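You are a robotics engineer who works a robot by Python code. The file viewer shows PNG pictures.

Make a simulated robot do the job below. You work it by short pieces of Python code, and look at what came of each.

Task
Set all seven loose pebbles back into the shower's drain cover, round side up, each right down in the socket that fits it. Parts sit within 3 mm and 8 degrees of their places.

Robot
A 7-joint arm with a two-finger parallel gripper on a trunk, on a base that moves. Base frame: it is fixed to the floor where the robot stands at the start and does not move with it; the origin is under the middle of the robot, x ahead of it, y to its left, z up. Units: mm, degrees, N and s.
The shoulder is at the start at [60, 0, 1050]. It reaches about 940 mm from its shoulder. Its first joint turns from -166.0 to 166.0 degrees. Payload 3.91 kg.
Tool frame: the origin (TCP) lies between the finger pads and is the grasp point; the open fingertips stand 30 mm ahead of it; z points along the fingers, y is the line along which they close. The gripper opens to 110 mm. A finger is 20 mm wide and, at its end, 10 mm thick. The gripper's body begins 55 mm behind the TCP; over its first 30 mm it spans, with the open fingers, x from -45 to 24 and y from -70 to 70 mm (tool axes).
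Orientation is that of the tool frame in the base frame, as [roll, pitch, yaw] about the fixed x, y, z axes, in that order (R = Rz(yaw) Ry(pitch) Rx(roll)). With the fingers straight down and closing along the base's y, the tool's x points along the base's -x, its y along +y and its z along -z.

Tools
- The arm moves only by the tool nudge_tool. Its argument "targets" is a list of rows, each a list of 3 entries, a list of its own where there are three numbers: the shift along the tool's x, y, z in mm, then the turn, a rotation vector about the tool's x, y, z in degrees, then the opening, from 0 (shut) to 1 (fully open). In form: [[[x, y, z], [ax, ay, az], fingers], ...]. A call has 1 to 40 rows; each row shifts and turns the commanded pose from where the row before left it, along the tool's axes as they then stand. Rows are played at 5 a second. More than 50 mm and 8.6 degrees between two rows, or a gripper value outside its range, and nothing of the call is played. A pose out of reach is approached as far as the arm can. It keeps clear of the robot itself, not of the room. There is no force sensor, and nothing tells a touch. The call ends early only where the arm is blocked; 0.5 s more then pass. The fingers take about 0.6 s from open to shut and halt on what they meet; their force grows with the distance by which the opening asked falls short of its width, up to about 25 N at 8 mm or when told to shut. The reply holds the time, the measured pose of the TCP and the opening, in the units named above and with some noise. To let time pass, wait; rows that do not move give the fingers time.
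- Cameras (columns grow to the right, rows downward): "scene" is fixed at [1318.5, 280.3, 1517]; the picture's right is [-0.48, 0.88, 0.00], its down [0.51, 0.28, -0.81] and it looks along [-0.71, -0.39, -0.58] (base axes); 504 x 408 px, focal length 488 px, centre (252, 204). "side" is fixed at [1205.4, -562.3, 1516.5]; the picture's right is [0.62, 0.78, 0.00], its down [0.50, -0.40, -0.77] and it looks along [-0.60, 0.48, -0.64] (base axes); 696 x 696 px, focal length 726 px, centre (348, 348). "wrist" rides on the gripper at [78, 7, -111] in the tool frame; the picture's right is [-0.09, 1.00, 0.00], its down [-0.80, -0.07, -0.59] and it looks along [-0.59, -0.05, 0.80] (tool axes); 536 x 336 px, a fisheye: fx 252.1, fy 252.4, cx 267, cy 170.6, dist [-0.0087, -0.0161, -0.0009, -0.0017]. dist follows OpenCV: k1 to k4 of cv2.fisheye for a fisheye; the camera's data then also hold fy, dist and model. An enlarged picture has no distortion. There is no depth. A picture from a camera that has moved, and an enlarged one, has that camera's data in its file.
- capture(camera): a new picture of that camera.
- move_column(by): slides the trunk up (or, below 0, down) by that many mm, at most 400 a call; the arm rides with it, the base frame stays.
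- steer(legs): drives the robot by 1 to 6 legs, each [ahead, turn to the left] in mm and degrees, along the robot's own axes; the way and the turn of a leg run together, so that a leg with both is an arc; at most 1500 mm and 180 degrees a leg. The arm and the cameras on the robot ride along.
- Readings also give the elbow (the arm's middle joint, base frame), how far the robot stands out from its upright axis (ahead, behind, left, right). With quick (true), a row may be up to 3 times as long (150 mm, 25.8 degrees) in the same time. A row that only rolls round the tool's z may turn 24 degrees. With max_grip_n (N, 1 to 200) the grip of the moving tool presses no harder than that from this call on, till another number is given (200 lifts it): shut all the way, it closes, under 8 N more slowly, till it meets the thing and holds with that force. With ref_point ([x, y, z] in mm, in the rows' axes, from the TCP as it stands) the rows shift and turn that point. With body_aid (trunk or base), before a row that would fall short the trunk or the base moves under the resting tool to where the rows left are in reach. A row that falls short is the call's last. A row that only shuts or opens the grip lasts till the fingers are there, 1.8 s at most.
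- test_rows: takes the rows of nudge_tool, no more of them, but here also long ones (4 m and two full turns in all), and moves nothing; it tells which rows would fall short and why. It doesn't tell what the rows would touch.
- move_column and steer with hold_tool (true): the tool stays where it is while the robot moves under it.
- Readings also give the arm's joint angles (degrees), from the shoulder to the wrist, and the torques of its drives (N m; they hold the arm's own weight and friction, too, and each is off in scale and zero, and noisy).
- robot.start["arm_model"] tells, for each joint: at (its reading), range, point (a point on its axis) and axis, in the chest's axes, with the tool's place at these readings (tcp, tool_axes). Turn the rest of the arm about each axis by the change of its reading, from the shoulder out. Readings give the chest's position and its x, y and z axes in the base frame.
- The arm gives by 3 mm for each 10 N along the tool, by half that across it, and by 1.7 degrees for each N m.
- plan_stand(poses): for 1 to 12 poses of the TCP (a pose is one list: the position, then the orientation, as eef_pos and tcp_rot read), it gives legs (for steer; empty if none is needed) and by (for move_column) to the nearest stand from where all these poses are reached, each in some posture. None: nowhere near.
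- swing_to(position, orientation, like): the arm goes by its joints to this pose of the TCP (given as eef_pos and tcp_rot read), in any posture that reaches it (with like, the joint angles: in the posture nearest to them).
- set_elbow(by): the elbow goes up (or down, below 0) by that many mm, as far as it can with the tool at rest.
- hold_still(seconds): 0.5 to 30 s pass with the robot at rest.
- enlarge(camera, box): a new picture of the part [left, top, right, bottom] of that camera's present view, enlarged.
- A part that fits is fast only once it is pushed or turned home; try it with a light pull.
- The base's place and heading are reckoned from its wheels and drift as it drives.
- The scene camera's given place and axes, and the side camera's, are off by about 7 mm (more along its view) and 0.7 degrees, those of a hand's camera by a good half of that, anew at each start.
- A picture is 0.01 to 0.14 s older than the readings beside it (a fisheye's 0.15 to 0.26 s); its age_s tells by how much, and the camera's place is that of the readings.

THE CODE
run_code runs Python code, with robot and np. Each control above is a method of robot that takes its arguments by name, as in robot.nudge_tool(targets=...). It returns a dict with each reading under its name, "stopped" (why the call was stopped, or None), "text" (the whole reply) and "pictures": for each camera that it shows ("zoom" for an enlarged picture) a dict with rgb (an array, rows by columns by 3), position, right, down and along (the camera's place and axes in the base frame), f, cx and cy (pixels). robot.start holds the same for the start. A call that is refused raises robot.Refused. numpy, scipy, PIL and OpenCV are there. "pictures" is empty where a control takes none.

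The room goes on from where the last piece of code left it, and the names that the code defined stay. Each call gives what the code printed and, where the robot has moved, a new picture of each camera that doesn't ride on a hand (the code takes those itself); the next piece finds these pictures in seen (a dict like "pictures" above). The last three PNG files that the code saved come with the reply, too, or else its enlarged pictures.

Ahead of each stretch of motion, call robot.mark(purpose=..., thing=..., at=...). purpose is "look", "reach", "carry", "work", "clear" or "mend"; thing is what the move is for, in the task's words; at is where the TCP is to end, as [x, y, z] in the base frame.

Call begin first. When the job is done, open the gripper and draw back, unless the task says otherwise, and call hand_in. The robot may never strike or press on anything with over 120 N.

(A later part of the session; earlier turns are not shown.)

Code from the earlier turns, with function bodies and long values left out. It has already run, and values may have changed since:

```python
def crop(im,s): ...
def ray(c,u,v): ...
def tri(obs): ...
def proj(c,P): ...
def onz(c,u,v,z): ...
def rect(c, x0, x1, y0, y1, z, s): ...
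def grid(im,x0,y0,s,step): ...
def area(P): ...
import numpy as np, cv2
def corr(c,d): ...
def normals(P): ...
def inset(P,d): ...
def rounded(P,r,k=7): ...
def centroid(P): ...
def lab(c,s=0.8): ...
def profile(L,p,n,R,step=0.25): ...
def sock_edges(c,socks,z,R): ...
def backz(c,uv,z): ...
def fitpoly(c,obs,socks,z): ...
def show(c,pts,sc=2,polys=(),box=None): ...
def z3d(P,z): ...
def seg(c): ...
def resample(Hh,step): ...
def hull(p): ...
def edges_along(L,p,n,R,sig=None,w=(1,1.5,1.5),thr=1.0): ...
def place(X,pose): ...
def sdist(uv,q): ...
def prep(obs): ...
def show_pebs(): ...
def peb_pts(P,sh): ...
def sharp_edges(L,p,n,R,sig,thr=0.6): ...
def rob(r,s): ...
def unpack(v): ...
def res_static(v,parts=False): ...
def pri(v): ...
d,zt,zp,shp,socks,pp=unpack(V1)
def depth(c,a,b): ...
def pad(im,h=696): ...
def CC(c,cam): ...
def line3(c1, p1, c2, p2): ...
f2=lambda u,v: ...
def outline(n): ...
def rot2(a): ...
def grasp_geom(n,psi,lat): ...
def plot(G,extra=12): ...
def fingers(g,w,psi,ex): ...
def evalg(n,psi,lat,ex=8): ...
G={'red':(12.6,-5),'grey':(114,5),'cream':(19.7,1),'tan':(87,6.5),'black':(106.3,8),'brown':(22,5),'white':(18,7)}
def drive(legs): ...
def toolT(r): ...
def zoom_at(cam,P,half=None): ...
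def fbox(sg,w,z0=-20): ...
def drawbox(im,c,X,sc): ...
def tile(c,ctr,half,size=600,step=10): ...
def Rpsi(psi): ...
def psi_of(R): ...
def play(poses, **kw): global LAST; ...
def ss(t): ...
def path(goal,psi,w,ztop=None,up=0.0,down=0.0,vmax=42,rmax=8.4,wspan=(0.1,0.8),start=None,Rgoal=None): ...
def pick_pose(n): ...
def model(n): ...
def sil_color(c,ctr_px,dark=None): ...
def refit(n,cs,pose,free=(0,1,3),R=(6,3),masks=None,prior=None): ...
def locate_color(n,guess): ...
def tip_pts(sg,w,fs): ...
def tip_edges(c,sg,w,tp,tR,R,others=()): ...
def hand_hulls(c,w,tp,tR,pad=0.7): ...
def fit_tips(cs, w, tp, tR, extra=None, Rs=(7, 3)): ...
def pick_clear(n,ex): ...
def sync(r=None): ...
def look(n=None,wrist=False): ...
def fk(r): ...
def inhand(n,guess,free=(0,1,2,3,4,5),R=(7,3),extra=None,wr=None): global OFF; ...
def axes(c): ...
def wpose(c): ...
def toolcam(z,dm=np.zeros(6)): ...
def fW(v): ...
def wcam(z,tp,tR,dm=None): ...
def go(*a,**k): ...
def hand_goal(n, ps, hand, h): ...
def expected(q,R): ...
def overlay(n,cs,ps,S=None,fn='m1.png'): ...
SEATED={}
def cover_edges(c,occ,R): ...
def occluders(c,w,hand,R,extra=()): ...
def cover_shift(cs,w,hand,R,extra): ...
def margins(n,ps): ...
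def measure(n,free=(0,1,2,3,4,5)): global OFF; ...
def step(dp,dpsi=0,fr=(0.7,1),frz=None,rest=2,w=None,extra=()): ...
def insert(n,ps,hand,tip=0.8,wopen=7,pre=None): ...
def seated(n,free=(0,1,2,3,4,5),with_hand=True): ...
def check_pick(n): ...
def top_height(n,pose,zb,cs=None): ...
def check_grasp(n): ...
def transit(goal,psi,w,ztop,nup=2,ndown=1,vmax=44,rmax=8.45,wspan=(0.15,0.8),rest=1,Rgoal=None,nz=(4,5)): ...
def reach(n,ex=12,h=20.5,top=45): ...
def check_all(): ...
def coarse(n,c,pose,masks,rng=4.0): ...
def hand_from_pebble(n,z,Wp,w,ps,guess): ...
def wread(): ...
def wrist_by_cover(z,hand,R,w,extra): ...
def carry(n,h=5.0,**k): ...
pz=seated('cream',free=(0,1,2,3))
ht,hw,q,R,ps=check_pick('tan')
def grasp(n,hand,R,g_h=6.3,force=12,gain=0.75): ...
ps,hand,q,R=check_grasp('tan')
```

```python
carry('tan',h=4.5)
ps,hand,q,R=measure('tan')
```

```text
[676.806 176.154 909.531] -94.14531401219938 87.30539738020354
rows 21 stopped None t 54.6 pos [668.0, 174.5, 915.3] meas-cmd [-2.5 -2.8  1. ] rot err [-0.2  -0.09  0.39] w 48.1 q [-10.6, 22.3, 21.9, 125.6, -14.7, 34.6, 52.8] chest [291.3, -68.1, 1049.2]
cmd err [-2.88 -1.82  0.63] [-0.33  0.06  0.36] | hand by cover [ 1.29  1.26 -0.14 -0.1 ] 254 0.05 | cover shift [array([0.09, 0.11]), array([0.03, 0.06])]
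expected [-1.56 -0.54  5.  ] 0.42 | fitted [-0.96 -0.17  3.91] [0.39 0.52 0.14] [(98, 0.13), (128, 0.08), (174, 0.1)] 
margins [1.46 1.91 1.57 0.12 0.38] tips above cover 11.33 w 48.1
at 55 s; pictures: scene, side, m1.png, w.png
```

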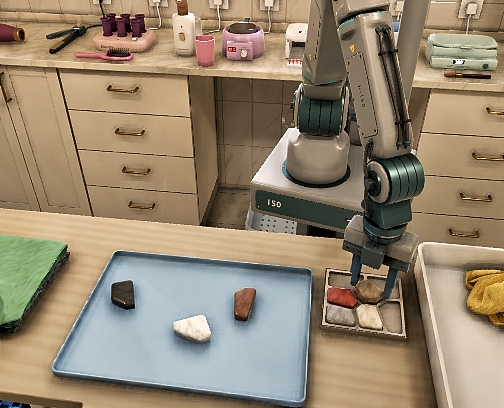

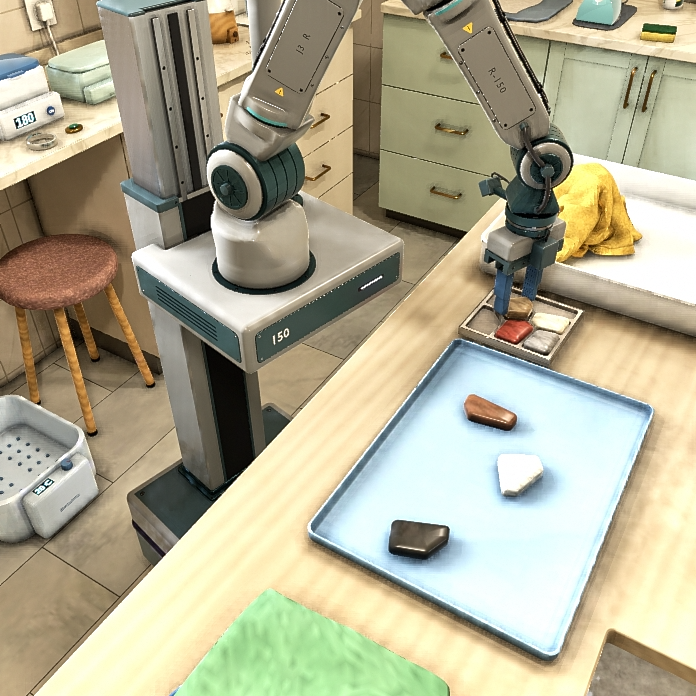

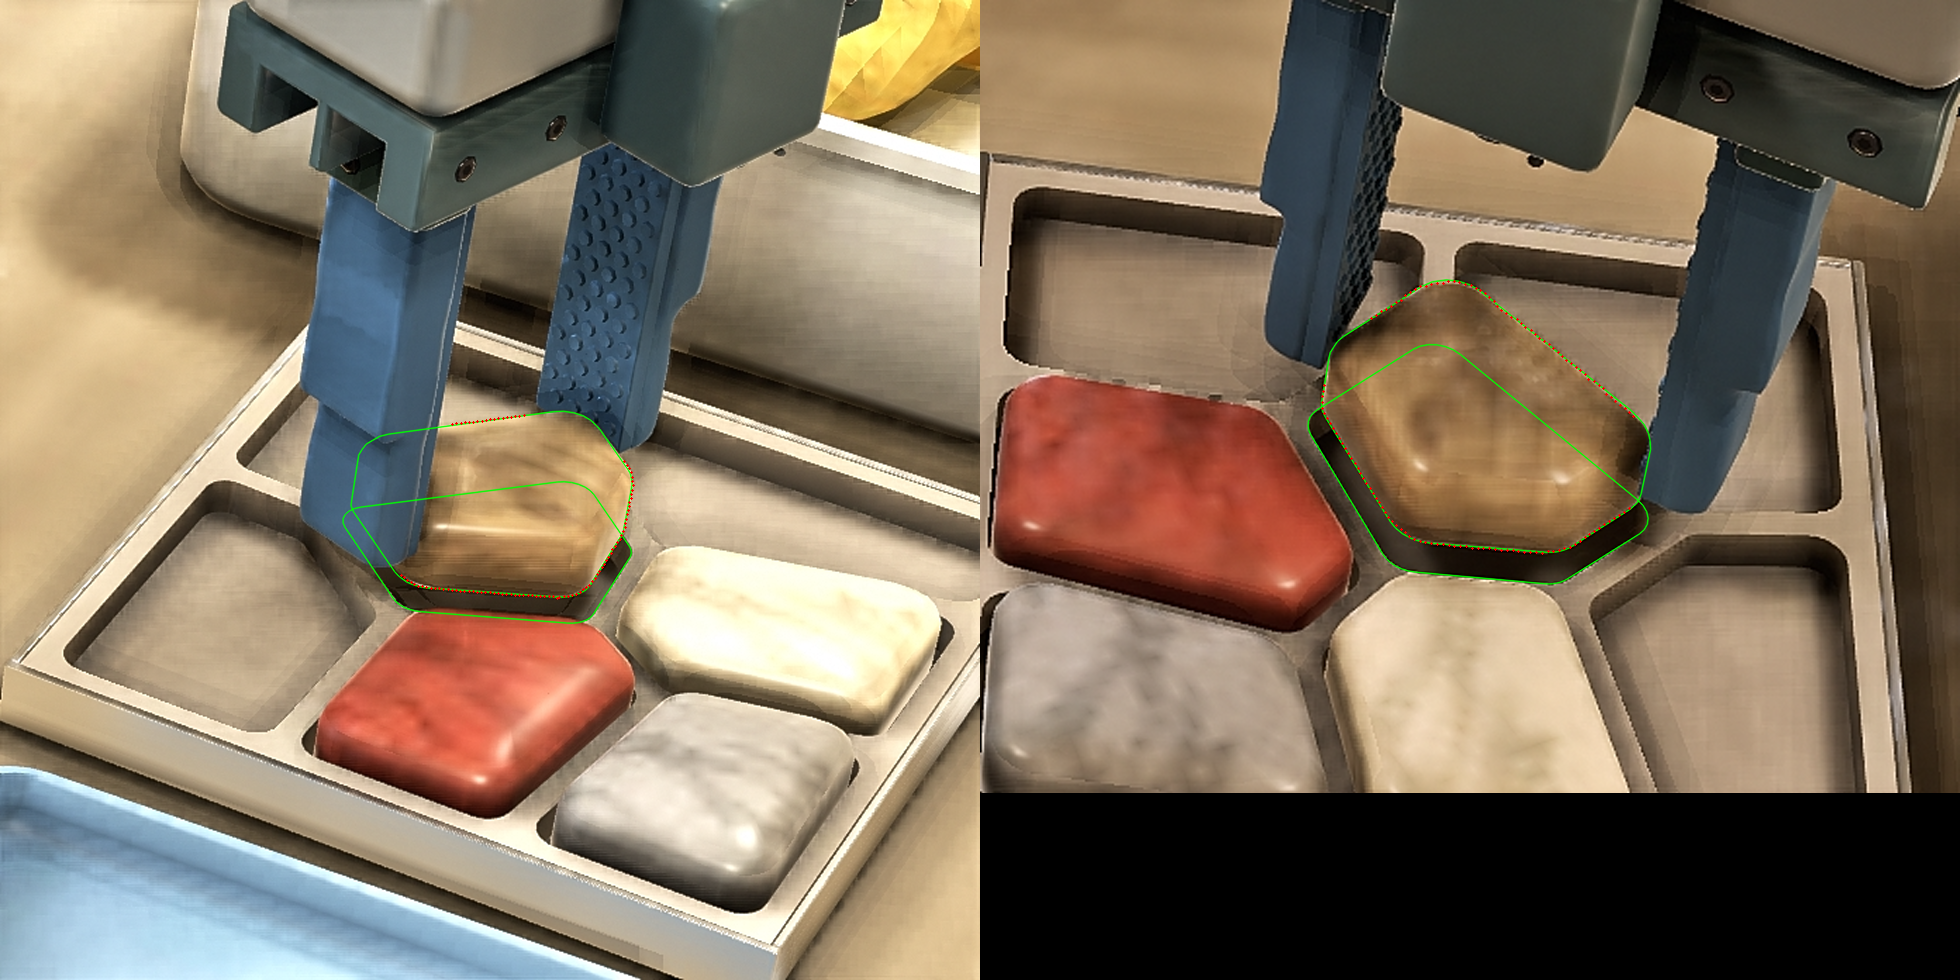

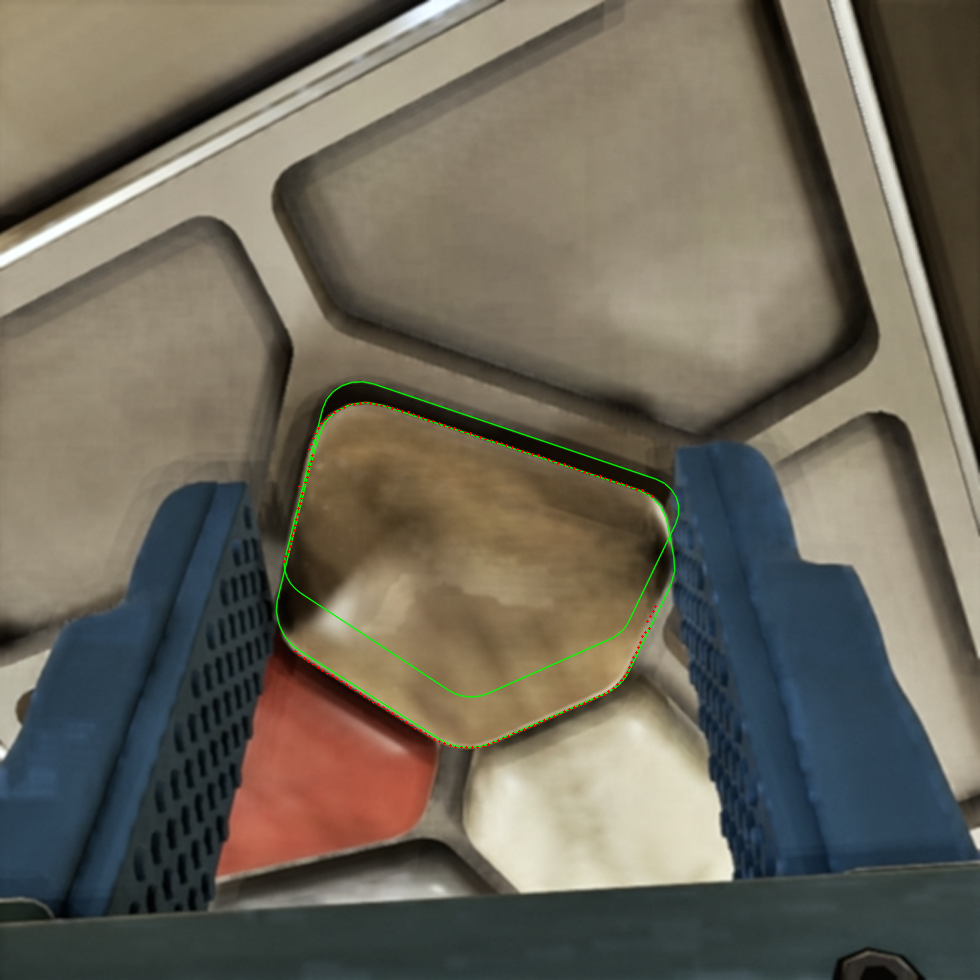

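```python
hg,da=hand_goal('tan',ps,hand,1.3);dp=hg-hand;dp[:2]*=0.7;print(dp,da)
play(step(dp,da,rest=2))
ps,hand,q,R=measure('tan')
```

```text
[ 0.675  0.148 -2.605] -0.38923734071354943
rows 4 stopped None t 55.5 pos [670.9, 177.5, 912.0] meas-cmd [-0.3  0.1  0.3] rot err [-0.2   0.01  0.18] w 48.1 q [-10.9, 22.9, 21.5, 125.2, -14.9, 34.4, 53.4] chest [291.3, -68.1, 1049.2]
cmd err [-0.74 -0.24  0.32] [-0.27  0.07  0.2 ] | hand by cover [-0.06  0.95  0.51 -0.01] 263 0.05 | cover shift [array([0.08, 0.12]), array([0.04, 0.07])]
expected [-0.12  0.86  2.73] -0.12 | fitted [0.78 0.93 1.46] [ 0.75  1.17 -2.98] [(90, 0.22), (100, 0.17), (176, 0.1)] 
margins [ 1.   -0.09 -0.16  1.04  2.05] tips above cover 9.06 w 48.1
at 56 s; pictures: scene, side, m1.png, w.png
```

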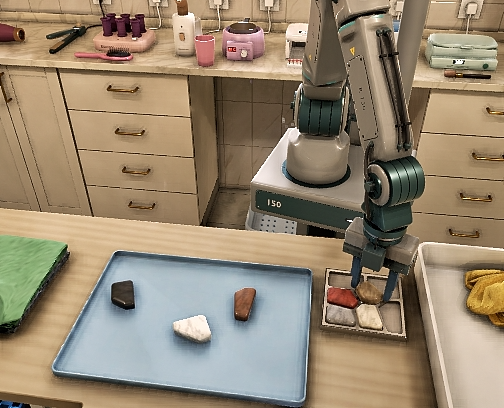

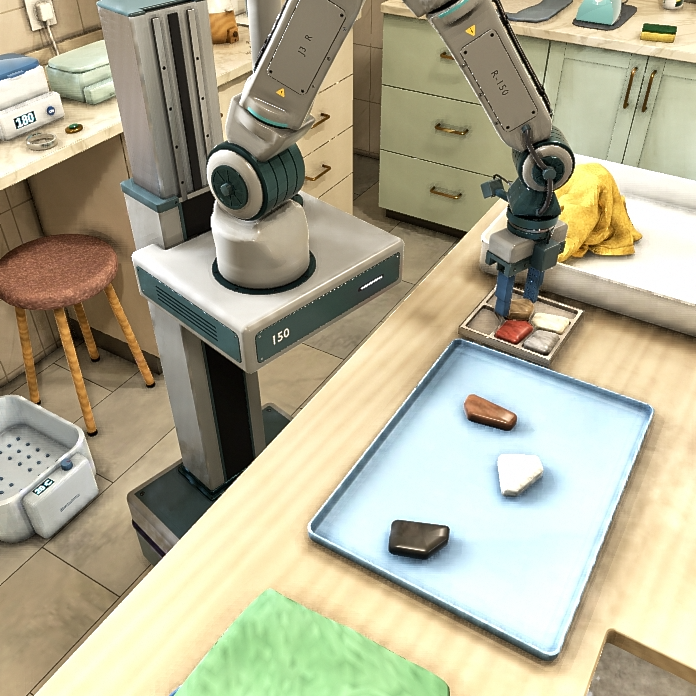

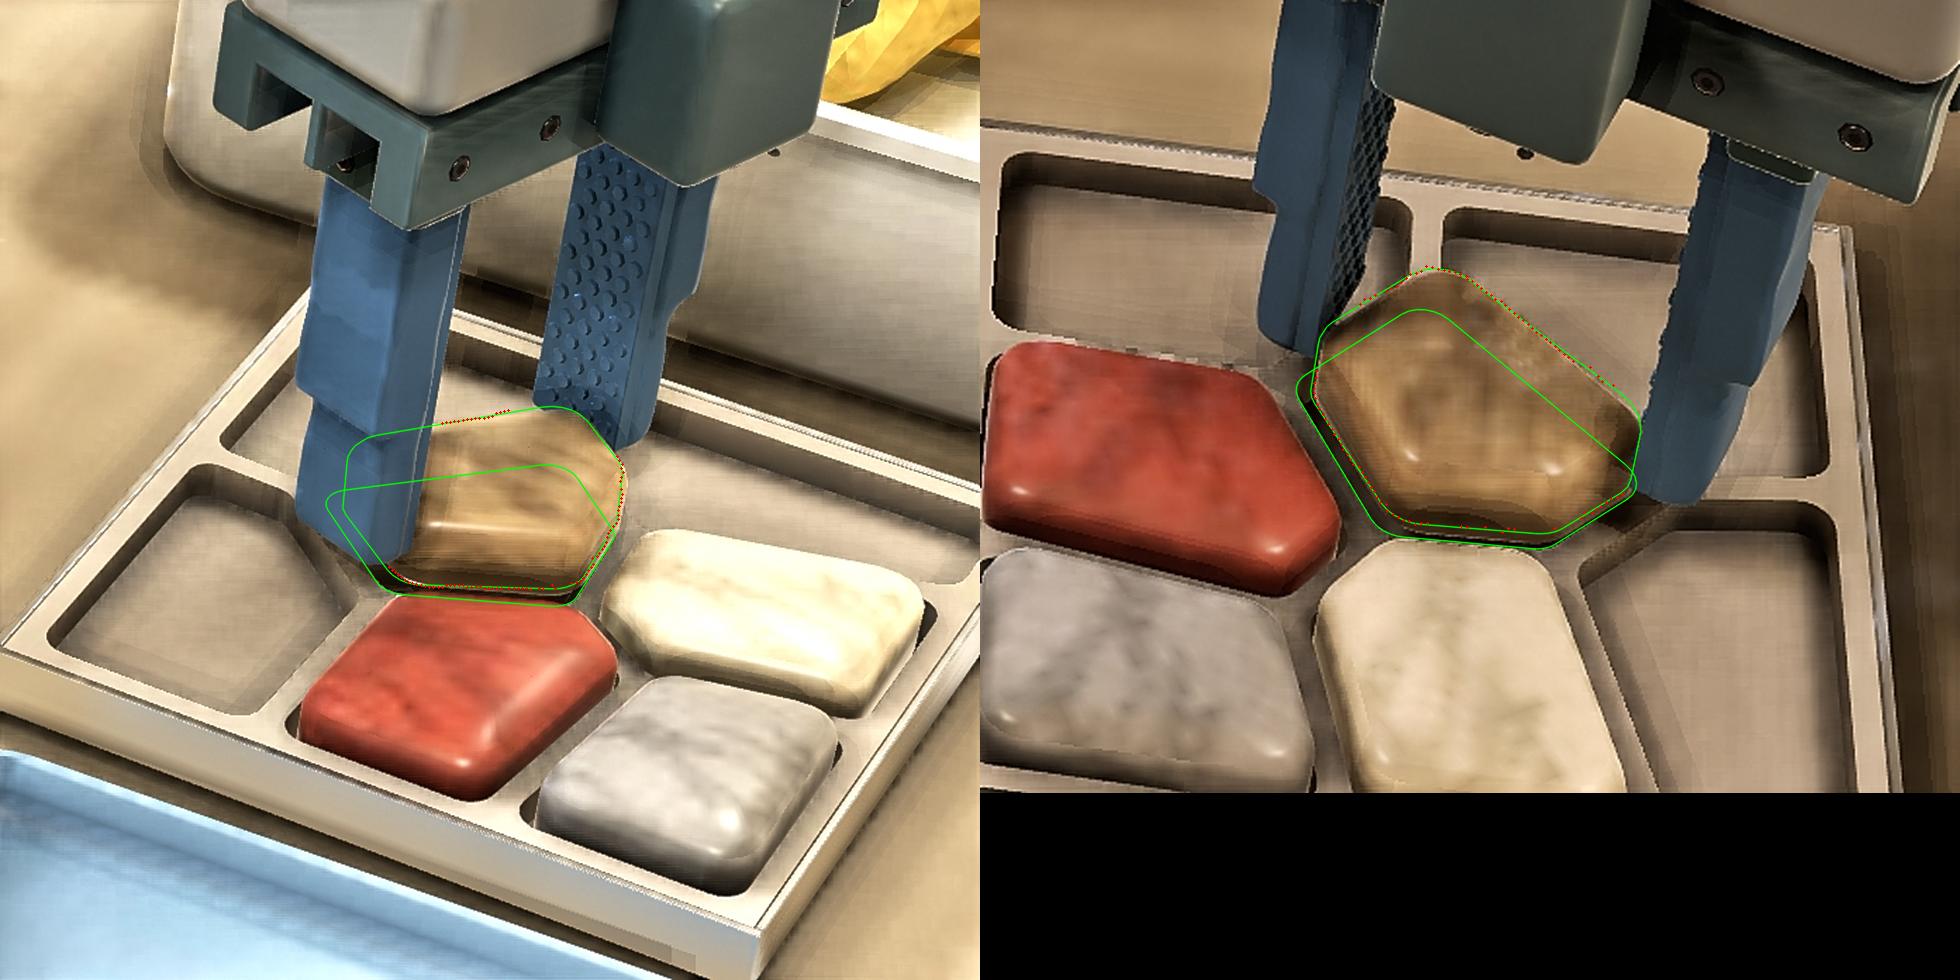

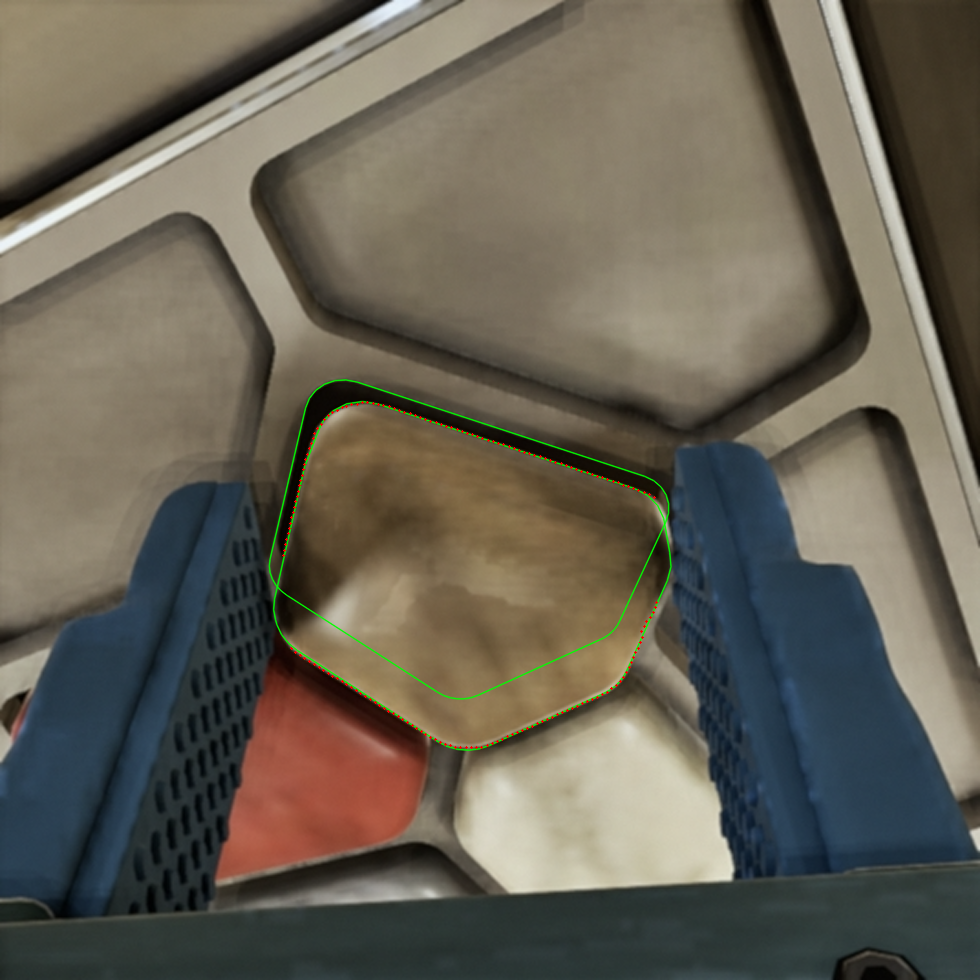

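```python
LAST=robot.hold_still(seconds=0.5)
ps,hand,q,R=measure('tan',free=(0,1,2,3))
```

```text
cmd err [-0.76 -0.38  0.46] [-0.27  0.06  0.19] | hand by cover [ 0.5   1.35 -0.08 -0.02] 260 0.05 | cover shift [array([0.1 , 0.12]), array([0.03, 0.06])]
expected [0.43 1.11 2.29] -0.13 | fitted [1.01 1.14 1.34] [0.36 0.   0.  ] [(100, 0.14), (128, 0.09), (174, 0.17)] 
margins [ 1.06 -0.39 -0.48  1.29  2.4 ] tips above cover 8.62 w 48.1
at 56 s; pictures: scene, side, m1.png, w.png
```

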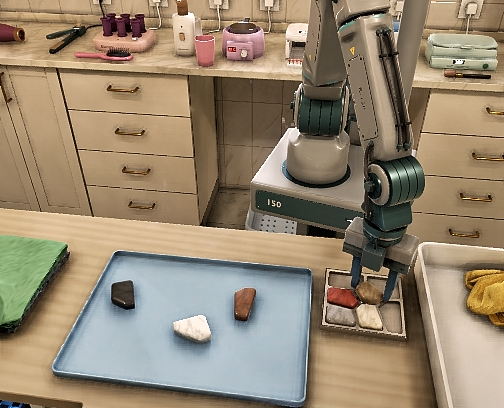

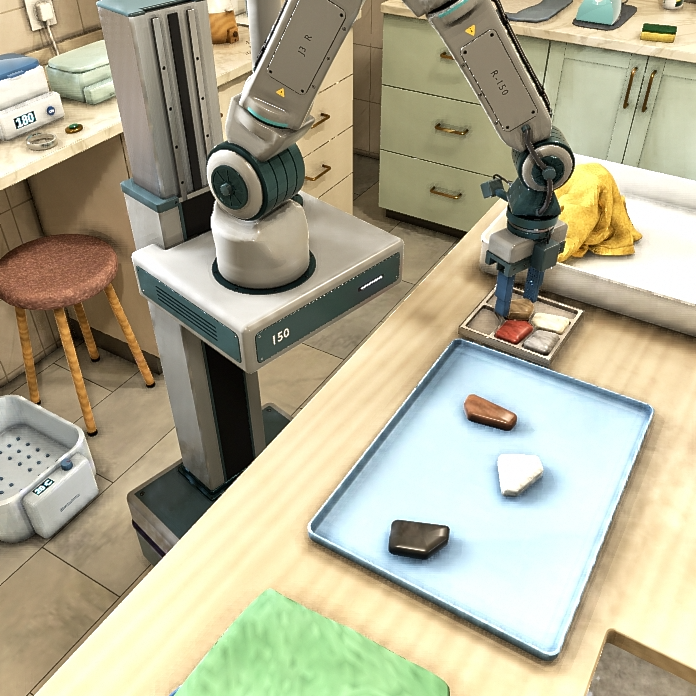

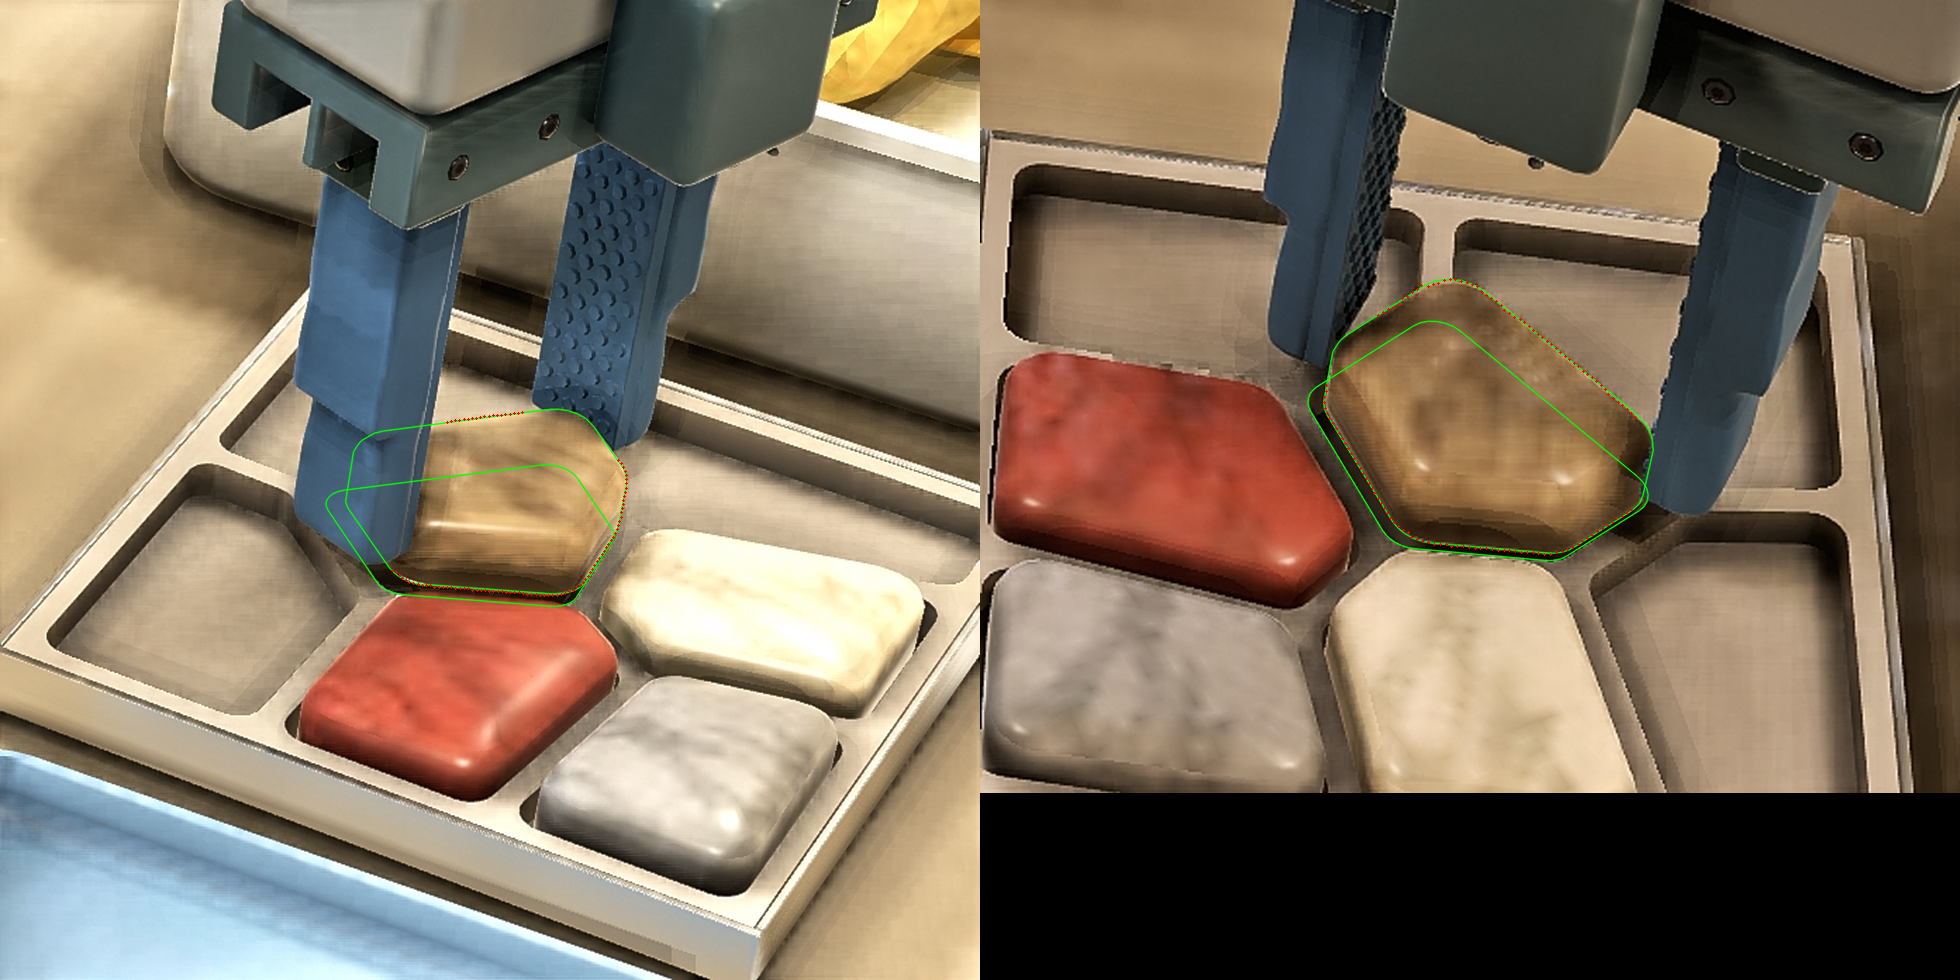

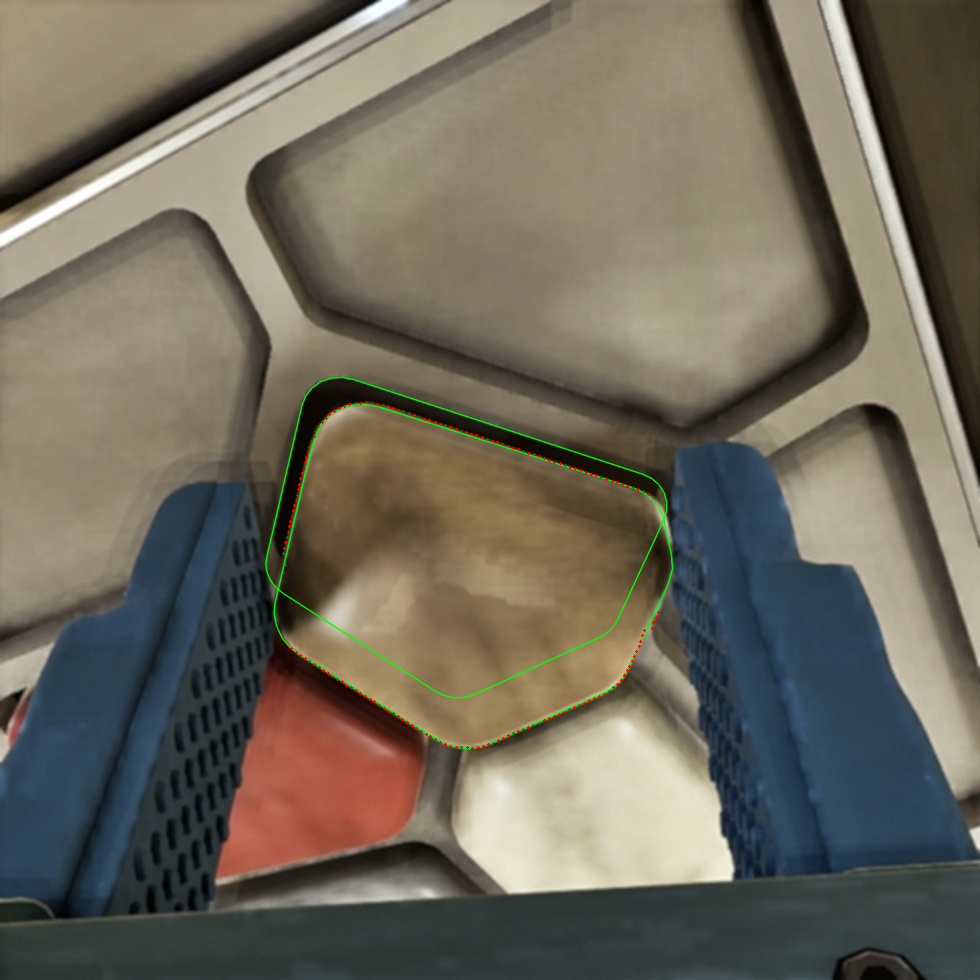

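```python
def insert(n,ps,hand,tip=1.2,wopen=4.5,gain=0.9):
    hg,da=hand_goal(n,ps,hand,0);dp=hg-hand;dp[:2]*=gain;dp[2]=zt+tip+30-hand[2]
    f0=min(0.45,max(0.03,(ps[2]-zt-1.0)/-dp[2]))
    P=step(dp,da,fr=(0.8,1,1,1,1),frz=(f0*0.5,f0,f0+(1-f0)*0.35,f0+(1-f0)*0.8,1),rest=2)
    w=LAST['width']+wopen
    P+=[(P[-1][0],P[-1][1],w)]*2
    print('insert by',dp,round(da,2));return play(P)
insert('tan',ps,hand,tip=1.5,wopen=4)
pz=seated('tan',free=(0,1,2,3))
```

```text
insert by [-0.899 -0.992 -7.117] -0.36
rows 9 stopped None t 58.3 pos [668.7, 175.5, 905.6] meas-cmd [-1.6 -0.9  1. ] rot err [-0.29  0.12  0.04] w 52.3 q [-11.5, 23.6, 20.9, 125.7, -15.4, 33.2, 54.4] chest [291.3, -68.2, 1049.2]
hand by cover [ 0.44  0.93 -0.49 -0.03] 209 0.04 tips above cover 1.24
tan off its place by [-0.65 -0.46  0.71 -0.58  0.    0.  ] [(31, 0.07), (62, 0.07), (106, 0.06)]
at 58 s; pictures: scene, side, m1.png, w.png
```

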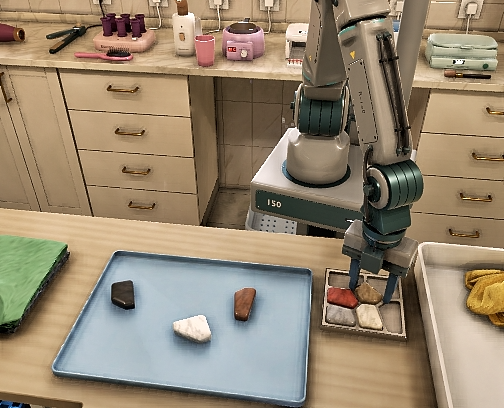

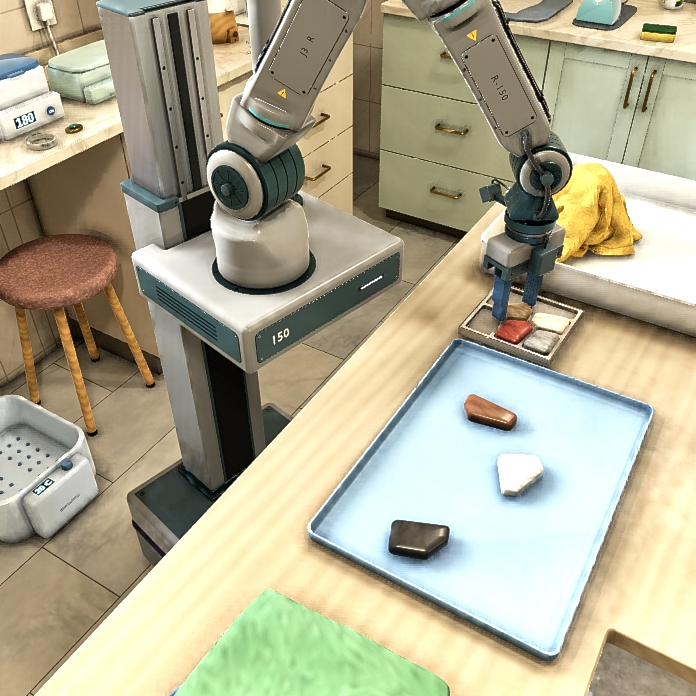

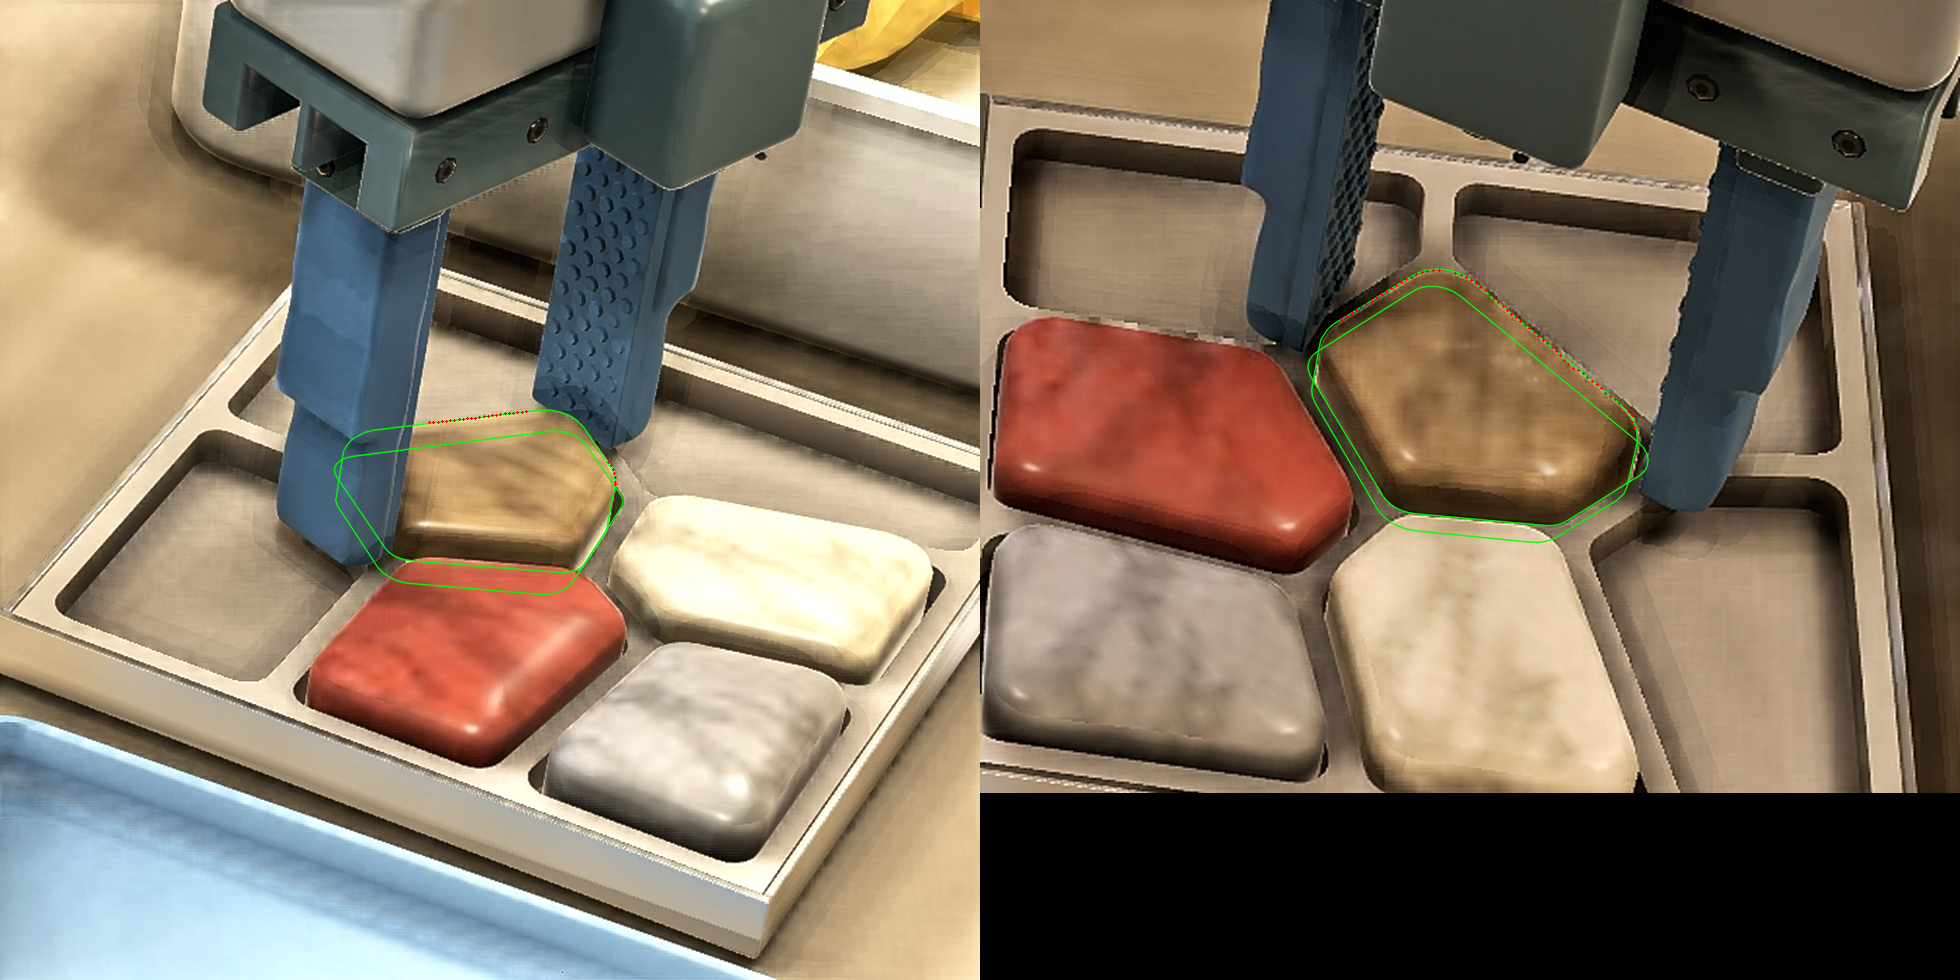

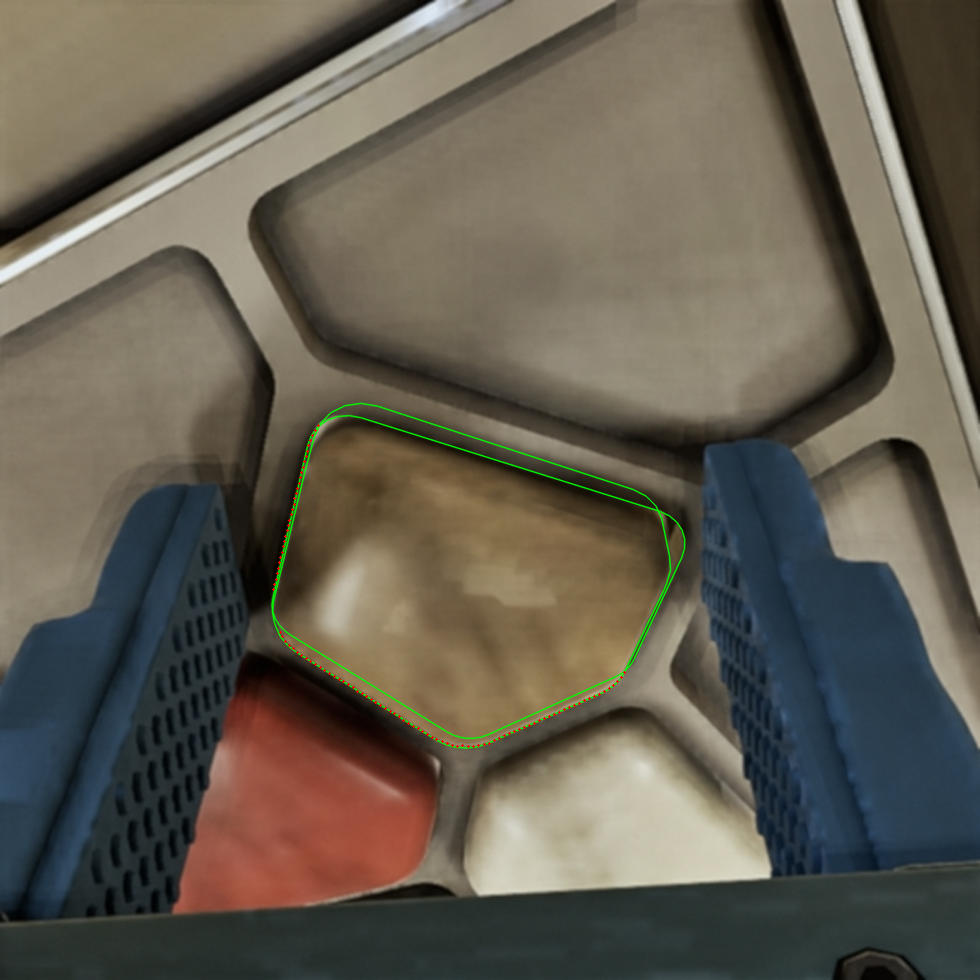

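```python
SEATED['tan']=np.r_[pz[:2],zt-6.5,pz[3]]
print(pick_clear('black',12))
reach('black',ex=12)
ht,hw,q,R,ps=check_pick('black')
cs=check_all()
```

```text
{}
to [ 874.955 -204.945  914.597] 40.78236089801595 74.97261234788394
rows 22 stopped None t 62.8 pos [875.1, -204.9, 913.4] meas-cmd [ 0.1  0.  -1.2] rot err [-0.27  0.16  0.02] w 75.8 q [26.4, 37.6, 5.4, 95.4, -4.9, 47.2, 37.7] chest [291.9, -67.7, 1049.9]
black moved [ 0.06  0.06  0.   -0.  ] [(318, 0.06), (92, 0.14)]
cmd err [ 0.25  0.68 -1.01] [-0.37  0.09  0.04] offset by tips [ 6.43 -1.99 -4.41] -0.12 0.17
offset by wrist [ 5.48 -2.23 -3.79] 0.16 [(243, 0.06)]
tips - grasp point [ 0.33 -0.41 19.88] dpsi 0.04
red top above socket floor (0.8, 16.0)
grey top above socket floor (0.95, 16.0)
cream top above socket floor (0.93, 16.0)
tan top above socket floor (0.94, 16.0)
at 63 s; pictures: scene, side, m1.png, c1.png
```

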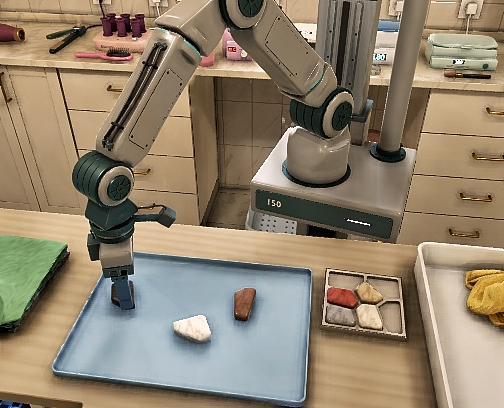

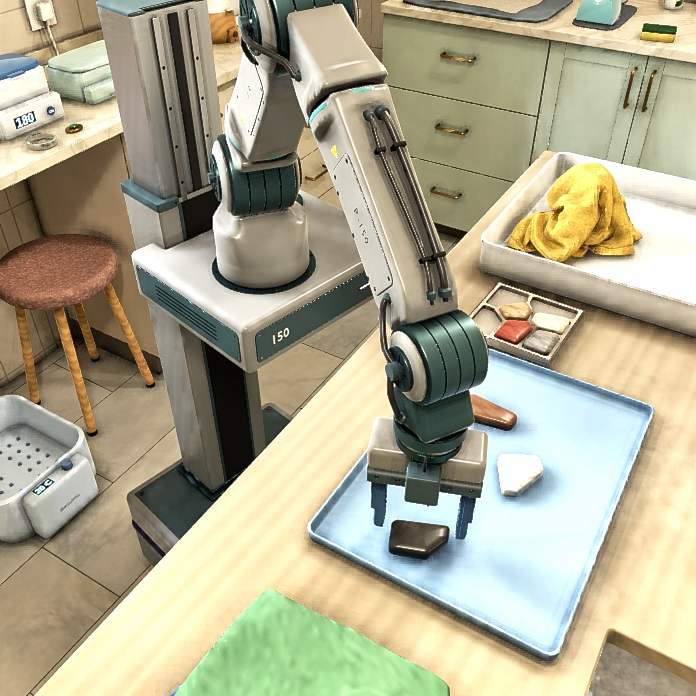

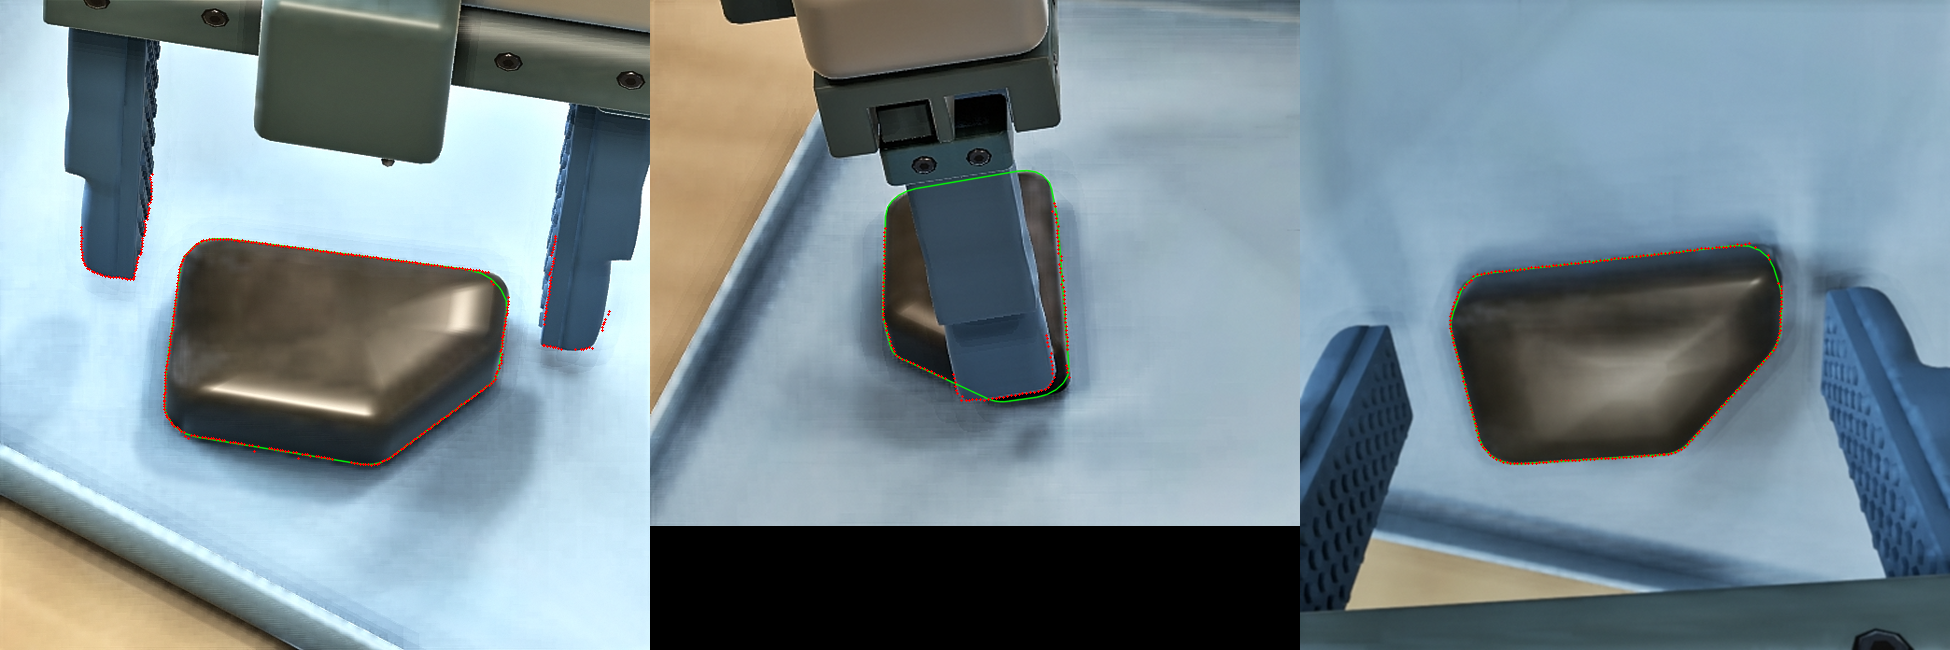

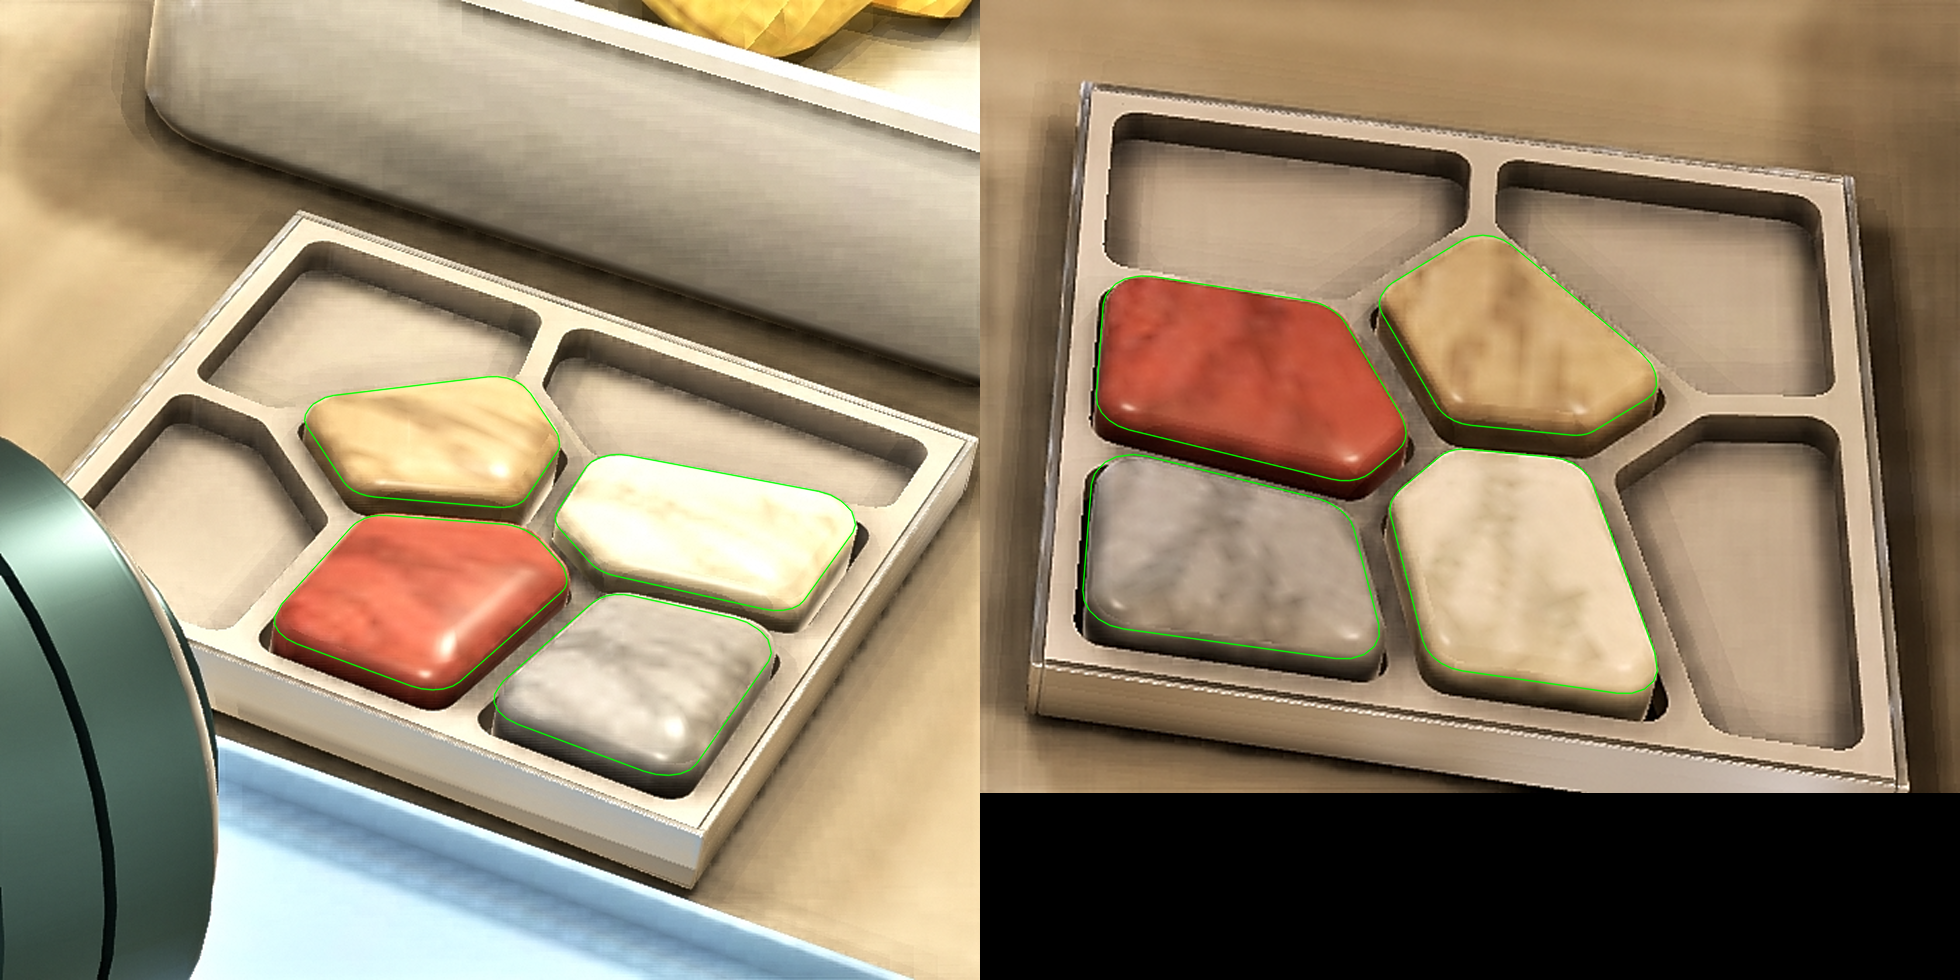

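```python
grasp('black',(ht+hw)/2,R,g_h=6.0,force=14,gain=0.5)
ps,hand,q,R=check_grasp('black');print(hand-pick_pose('black')[0])
```

```text
rows 7 stopped None t 65.3 pos [874.3, -205.1, 900.1] meas-cmd [-0.7 -0.4 -0.3] rot err [-0.21  0.09  0.05] w 62.3 q [26.3, 38.7, 5.2, 95.8, -4.9, 45.6, 37.7] chest [291.9, -67.7, 1049.9]
black moved [-0.4  -0.57 -0.14  0.27] [(254, 0.05), (61, 0.09)] w 62.3 planned 63.0
offset by wrist [ 5.67 -2.2  -4.16] 0.22 [(210, 0.05)] tip height 7.23 by reading 6.58
[-0.631 -0.298 37.088]
at 65 s; pictures: scene, side, m1.png
```

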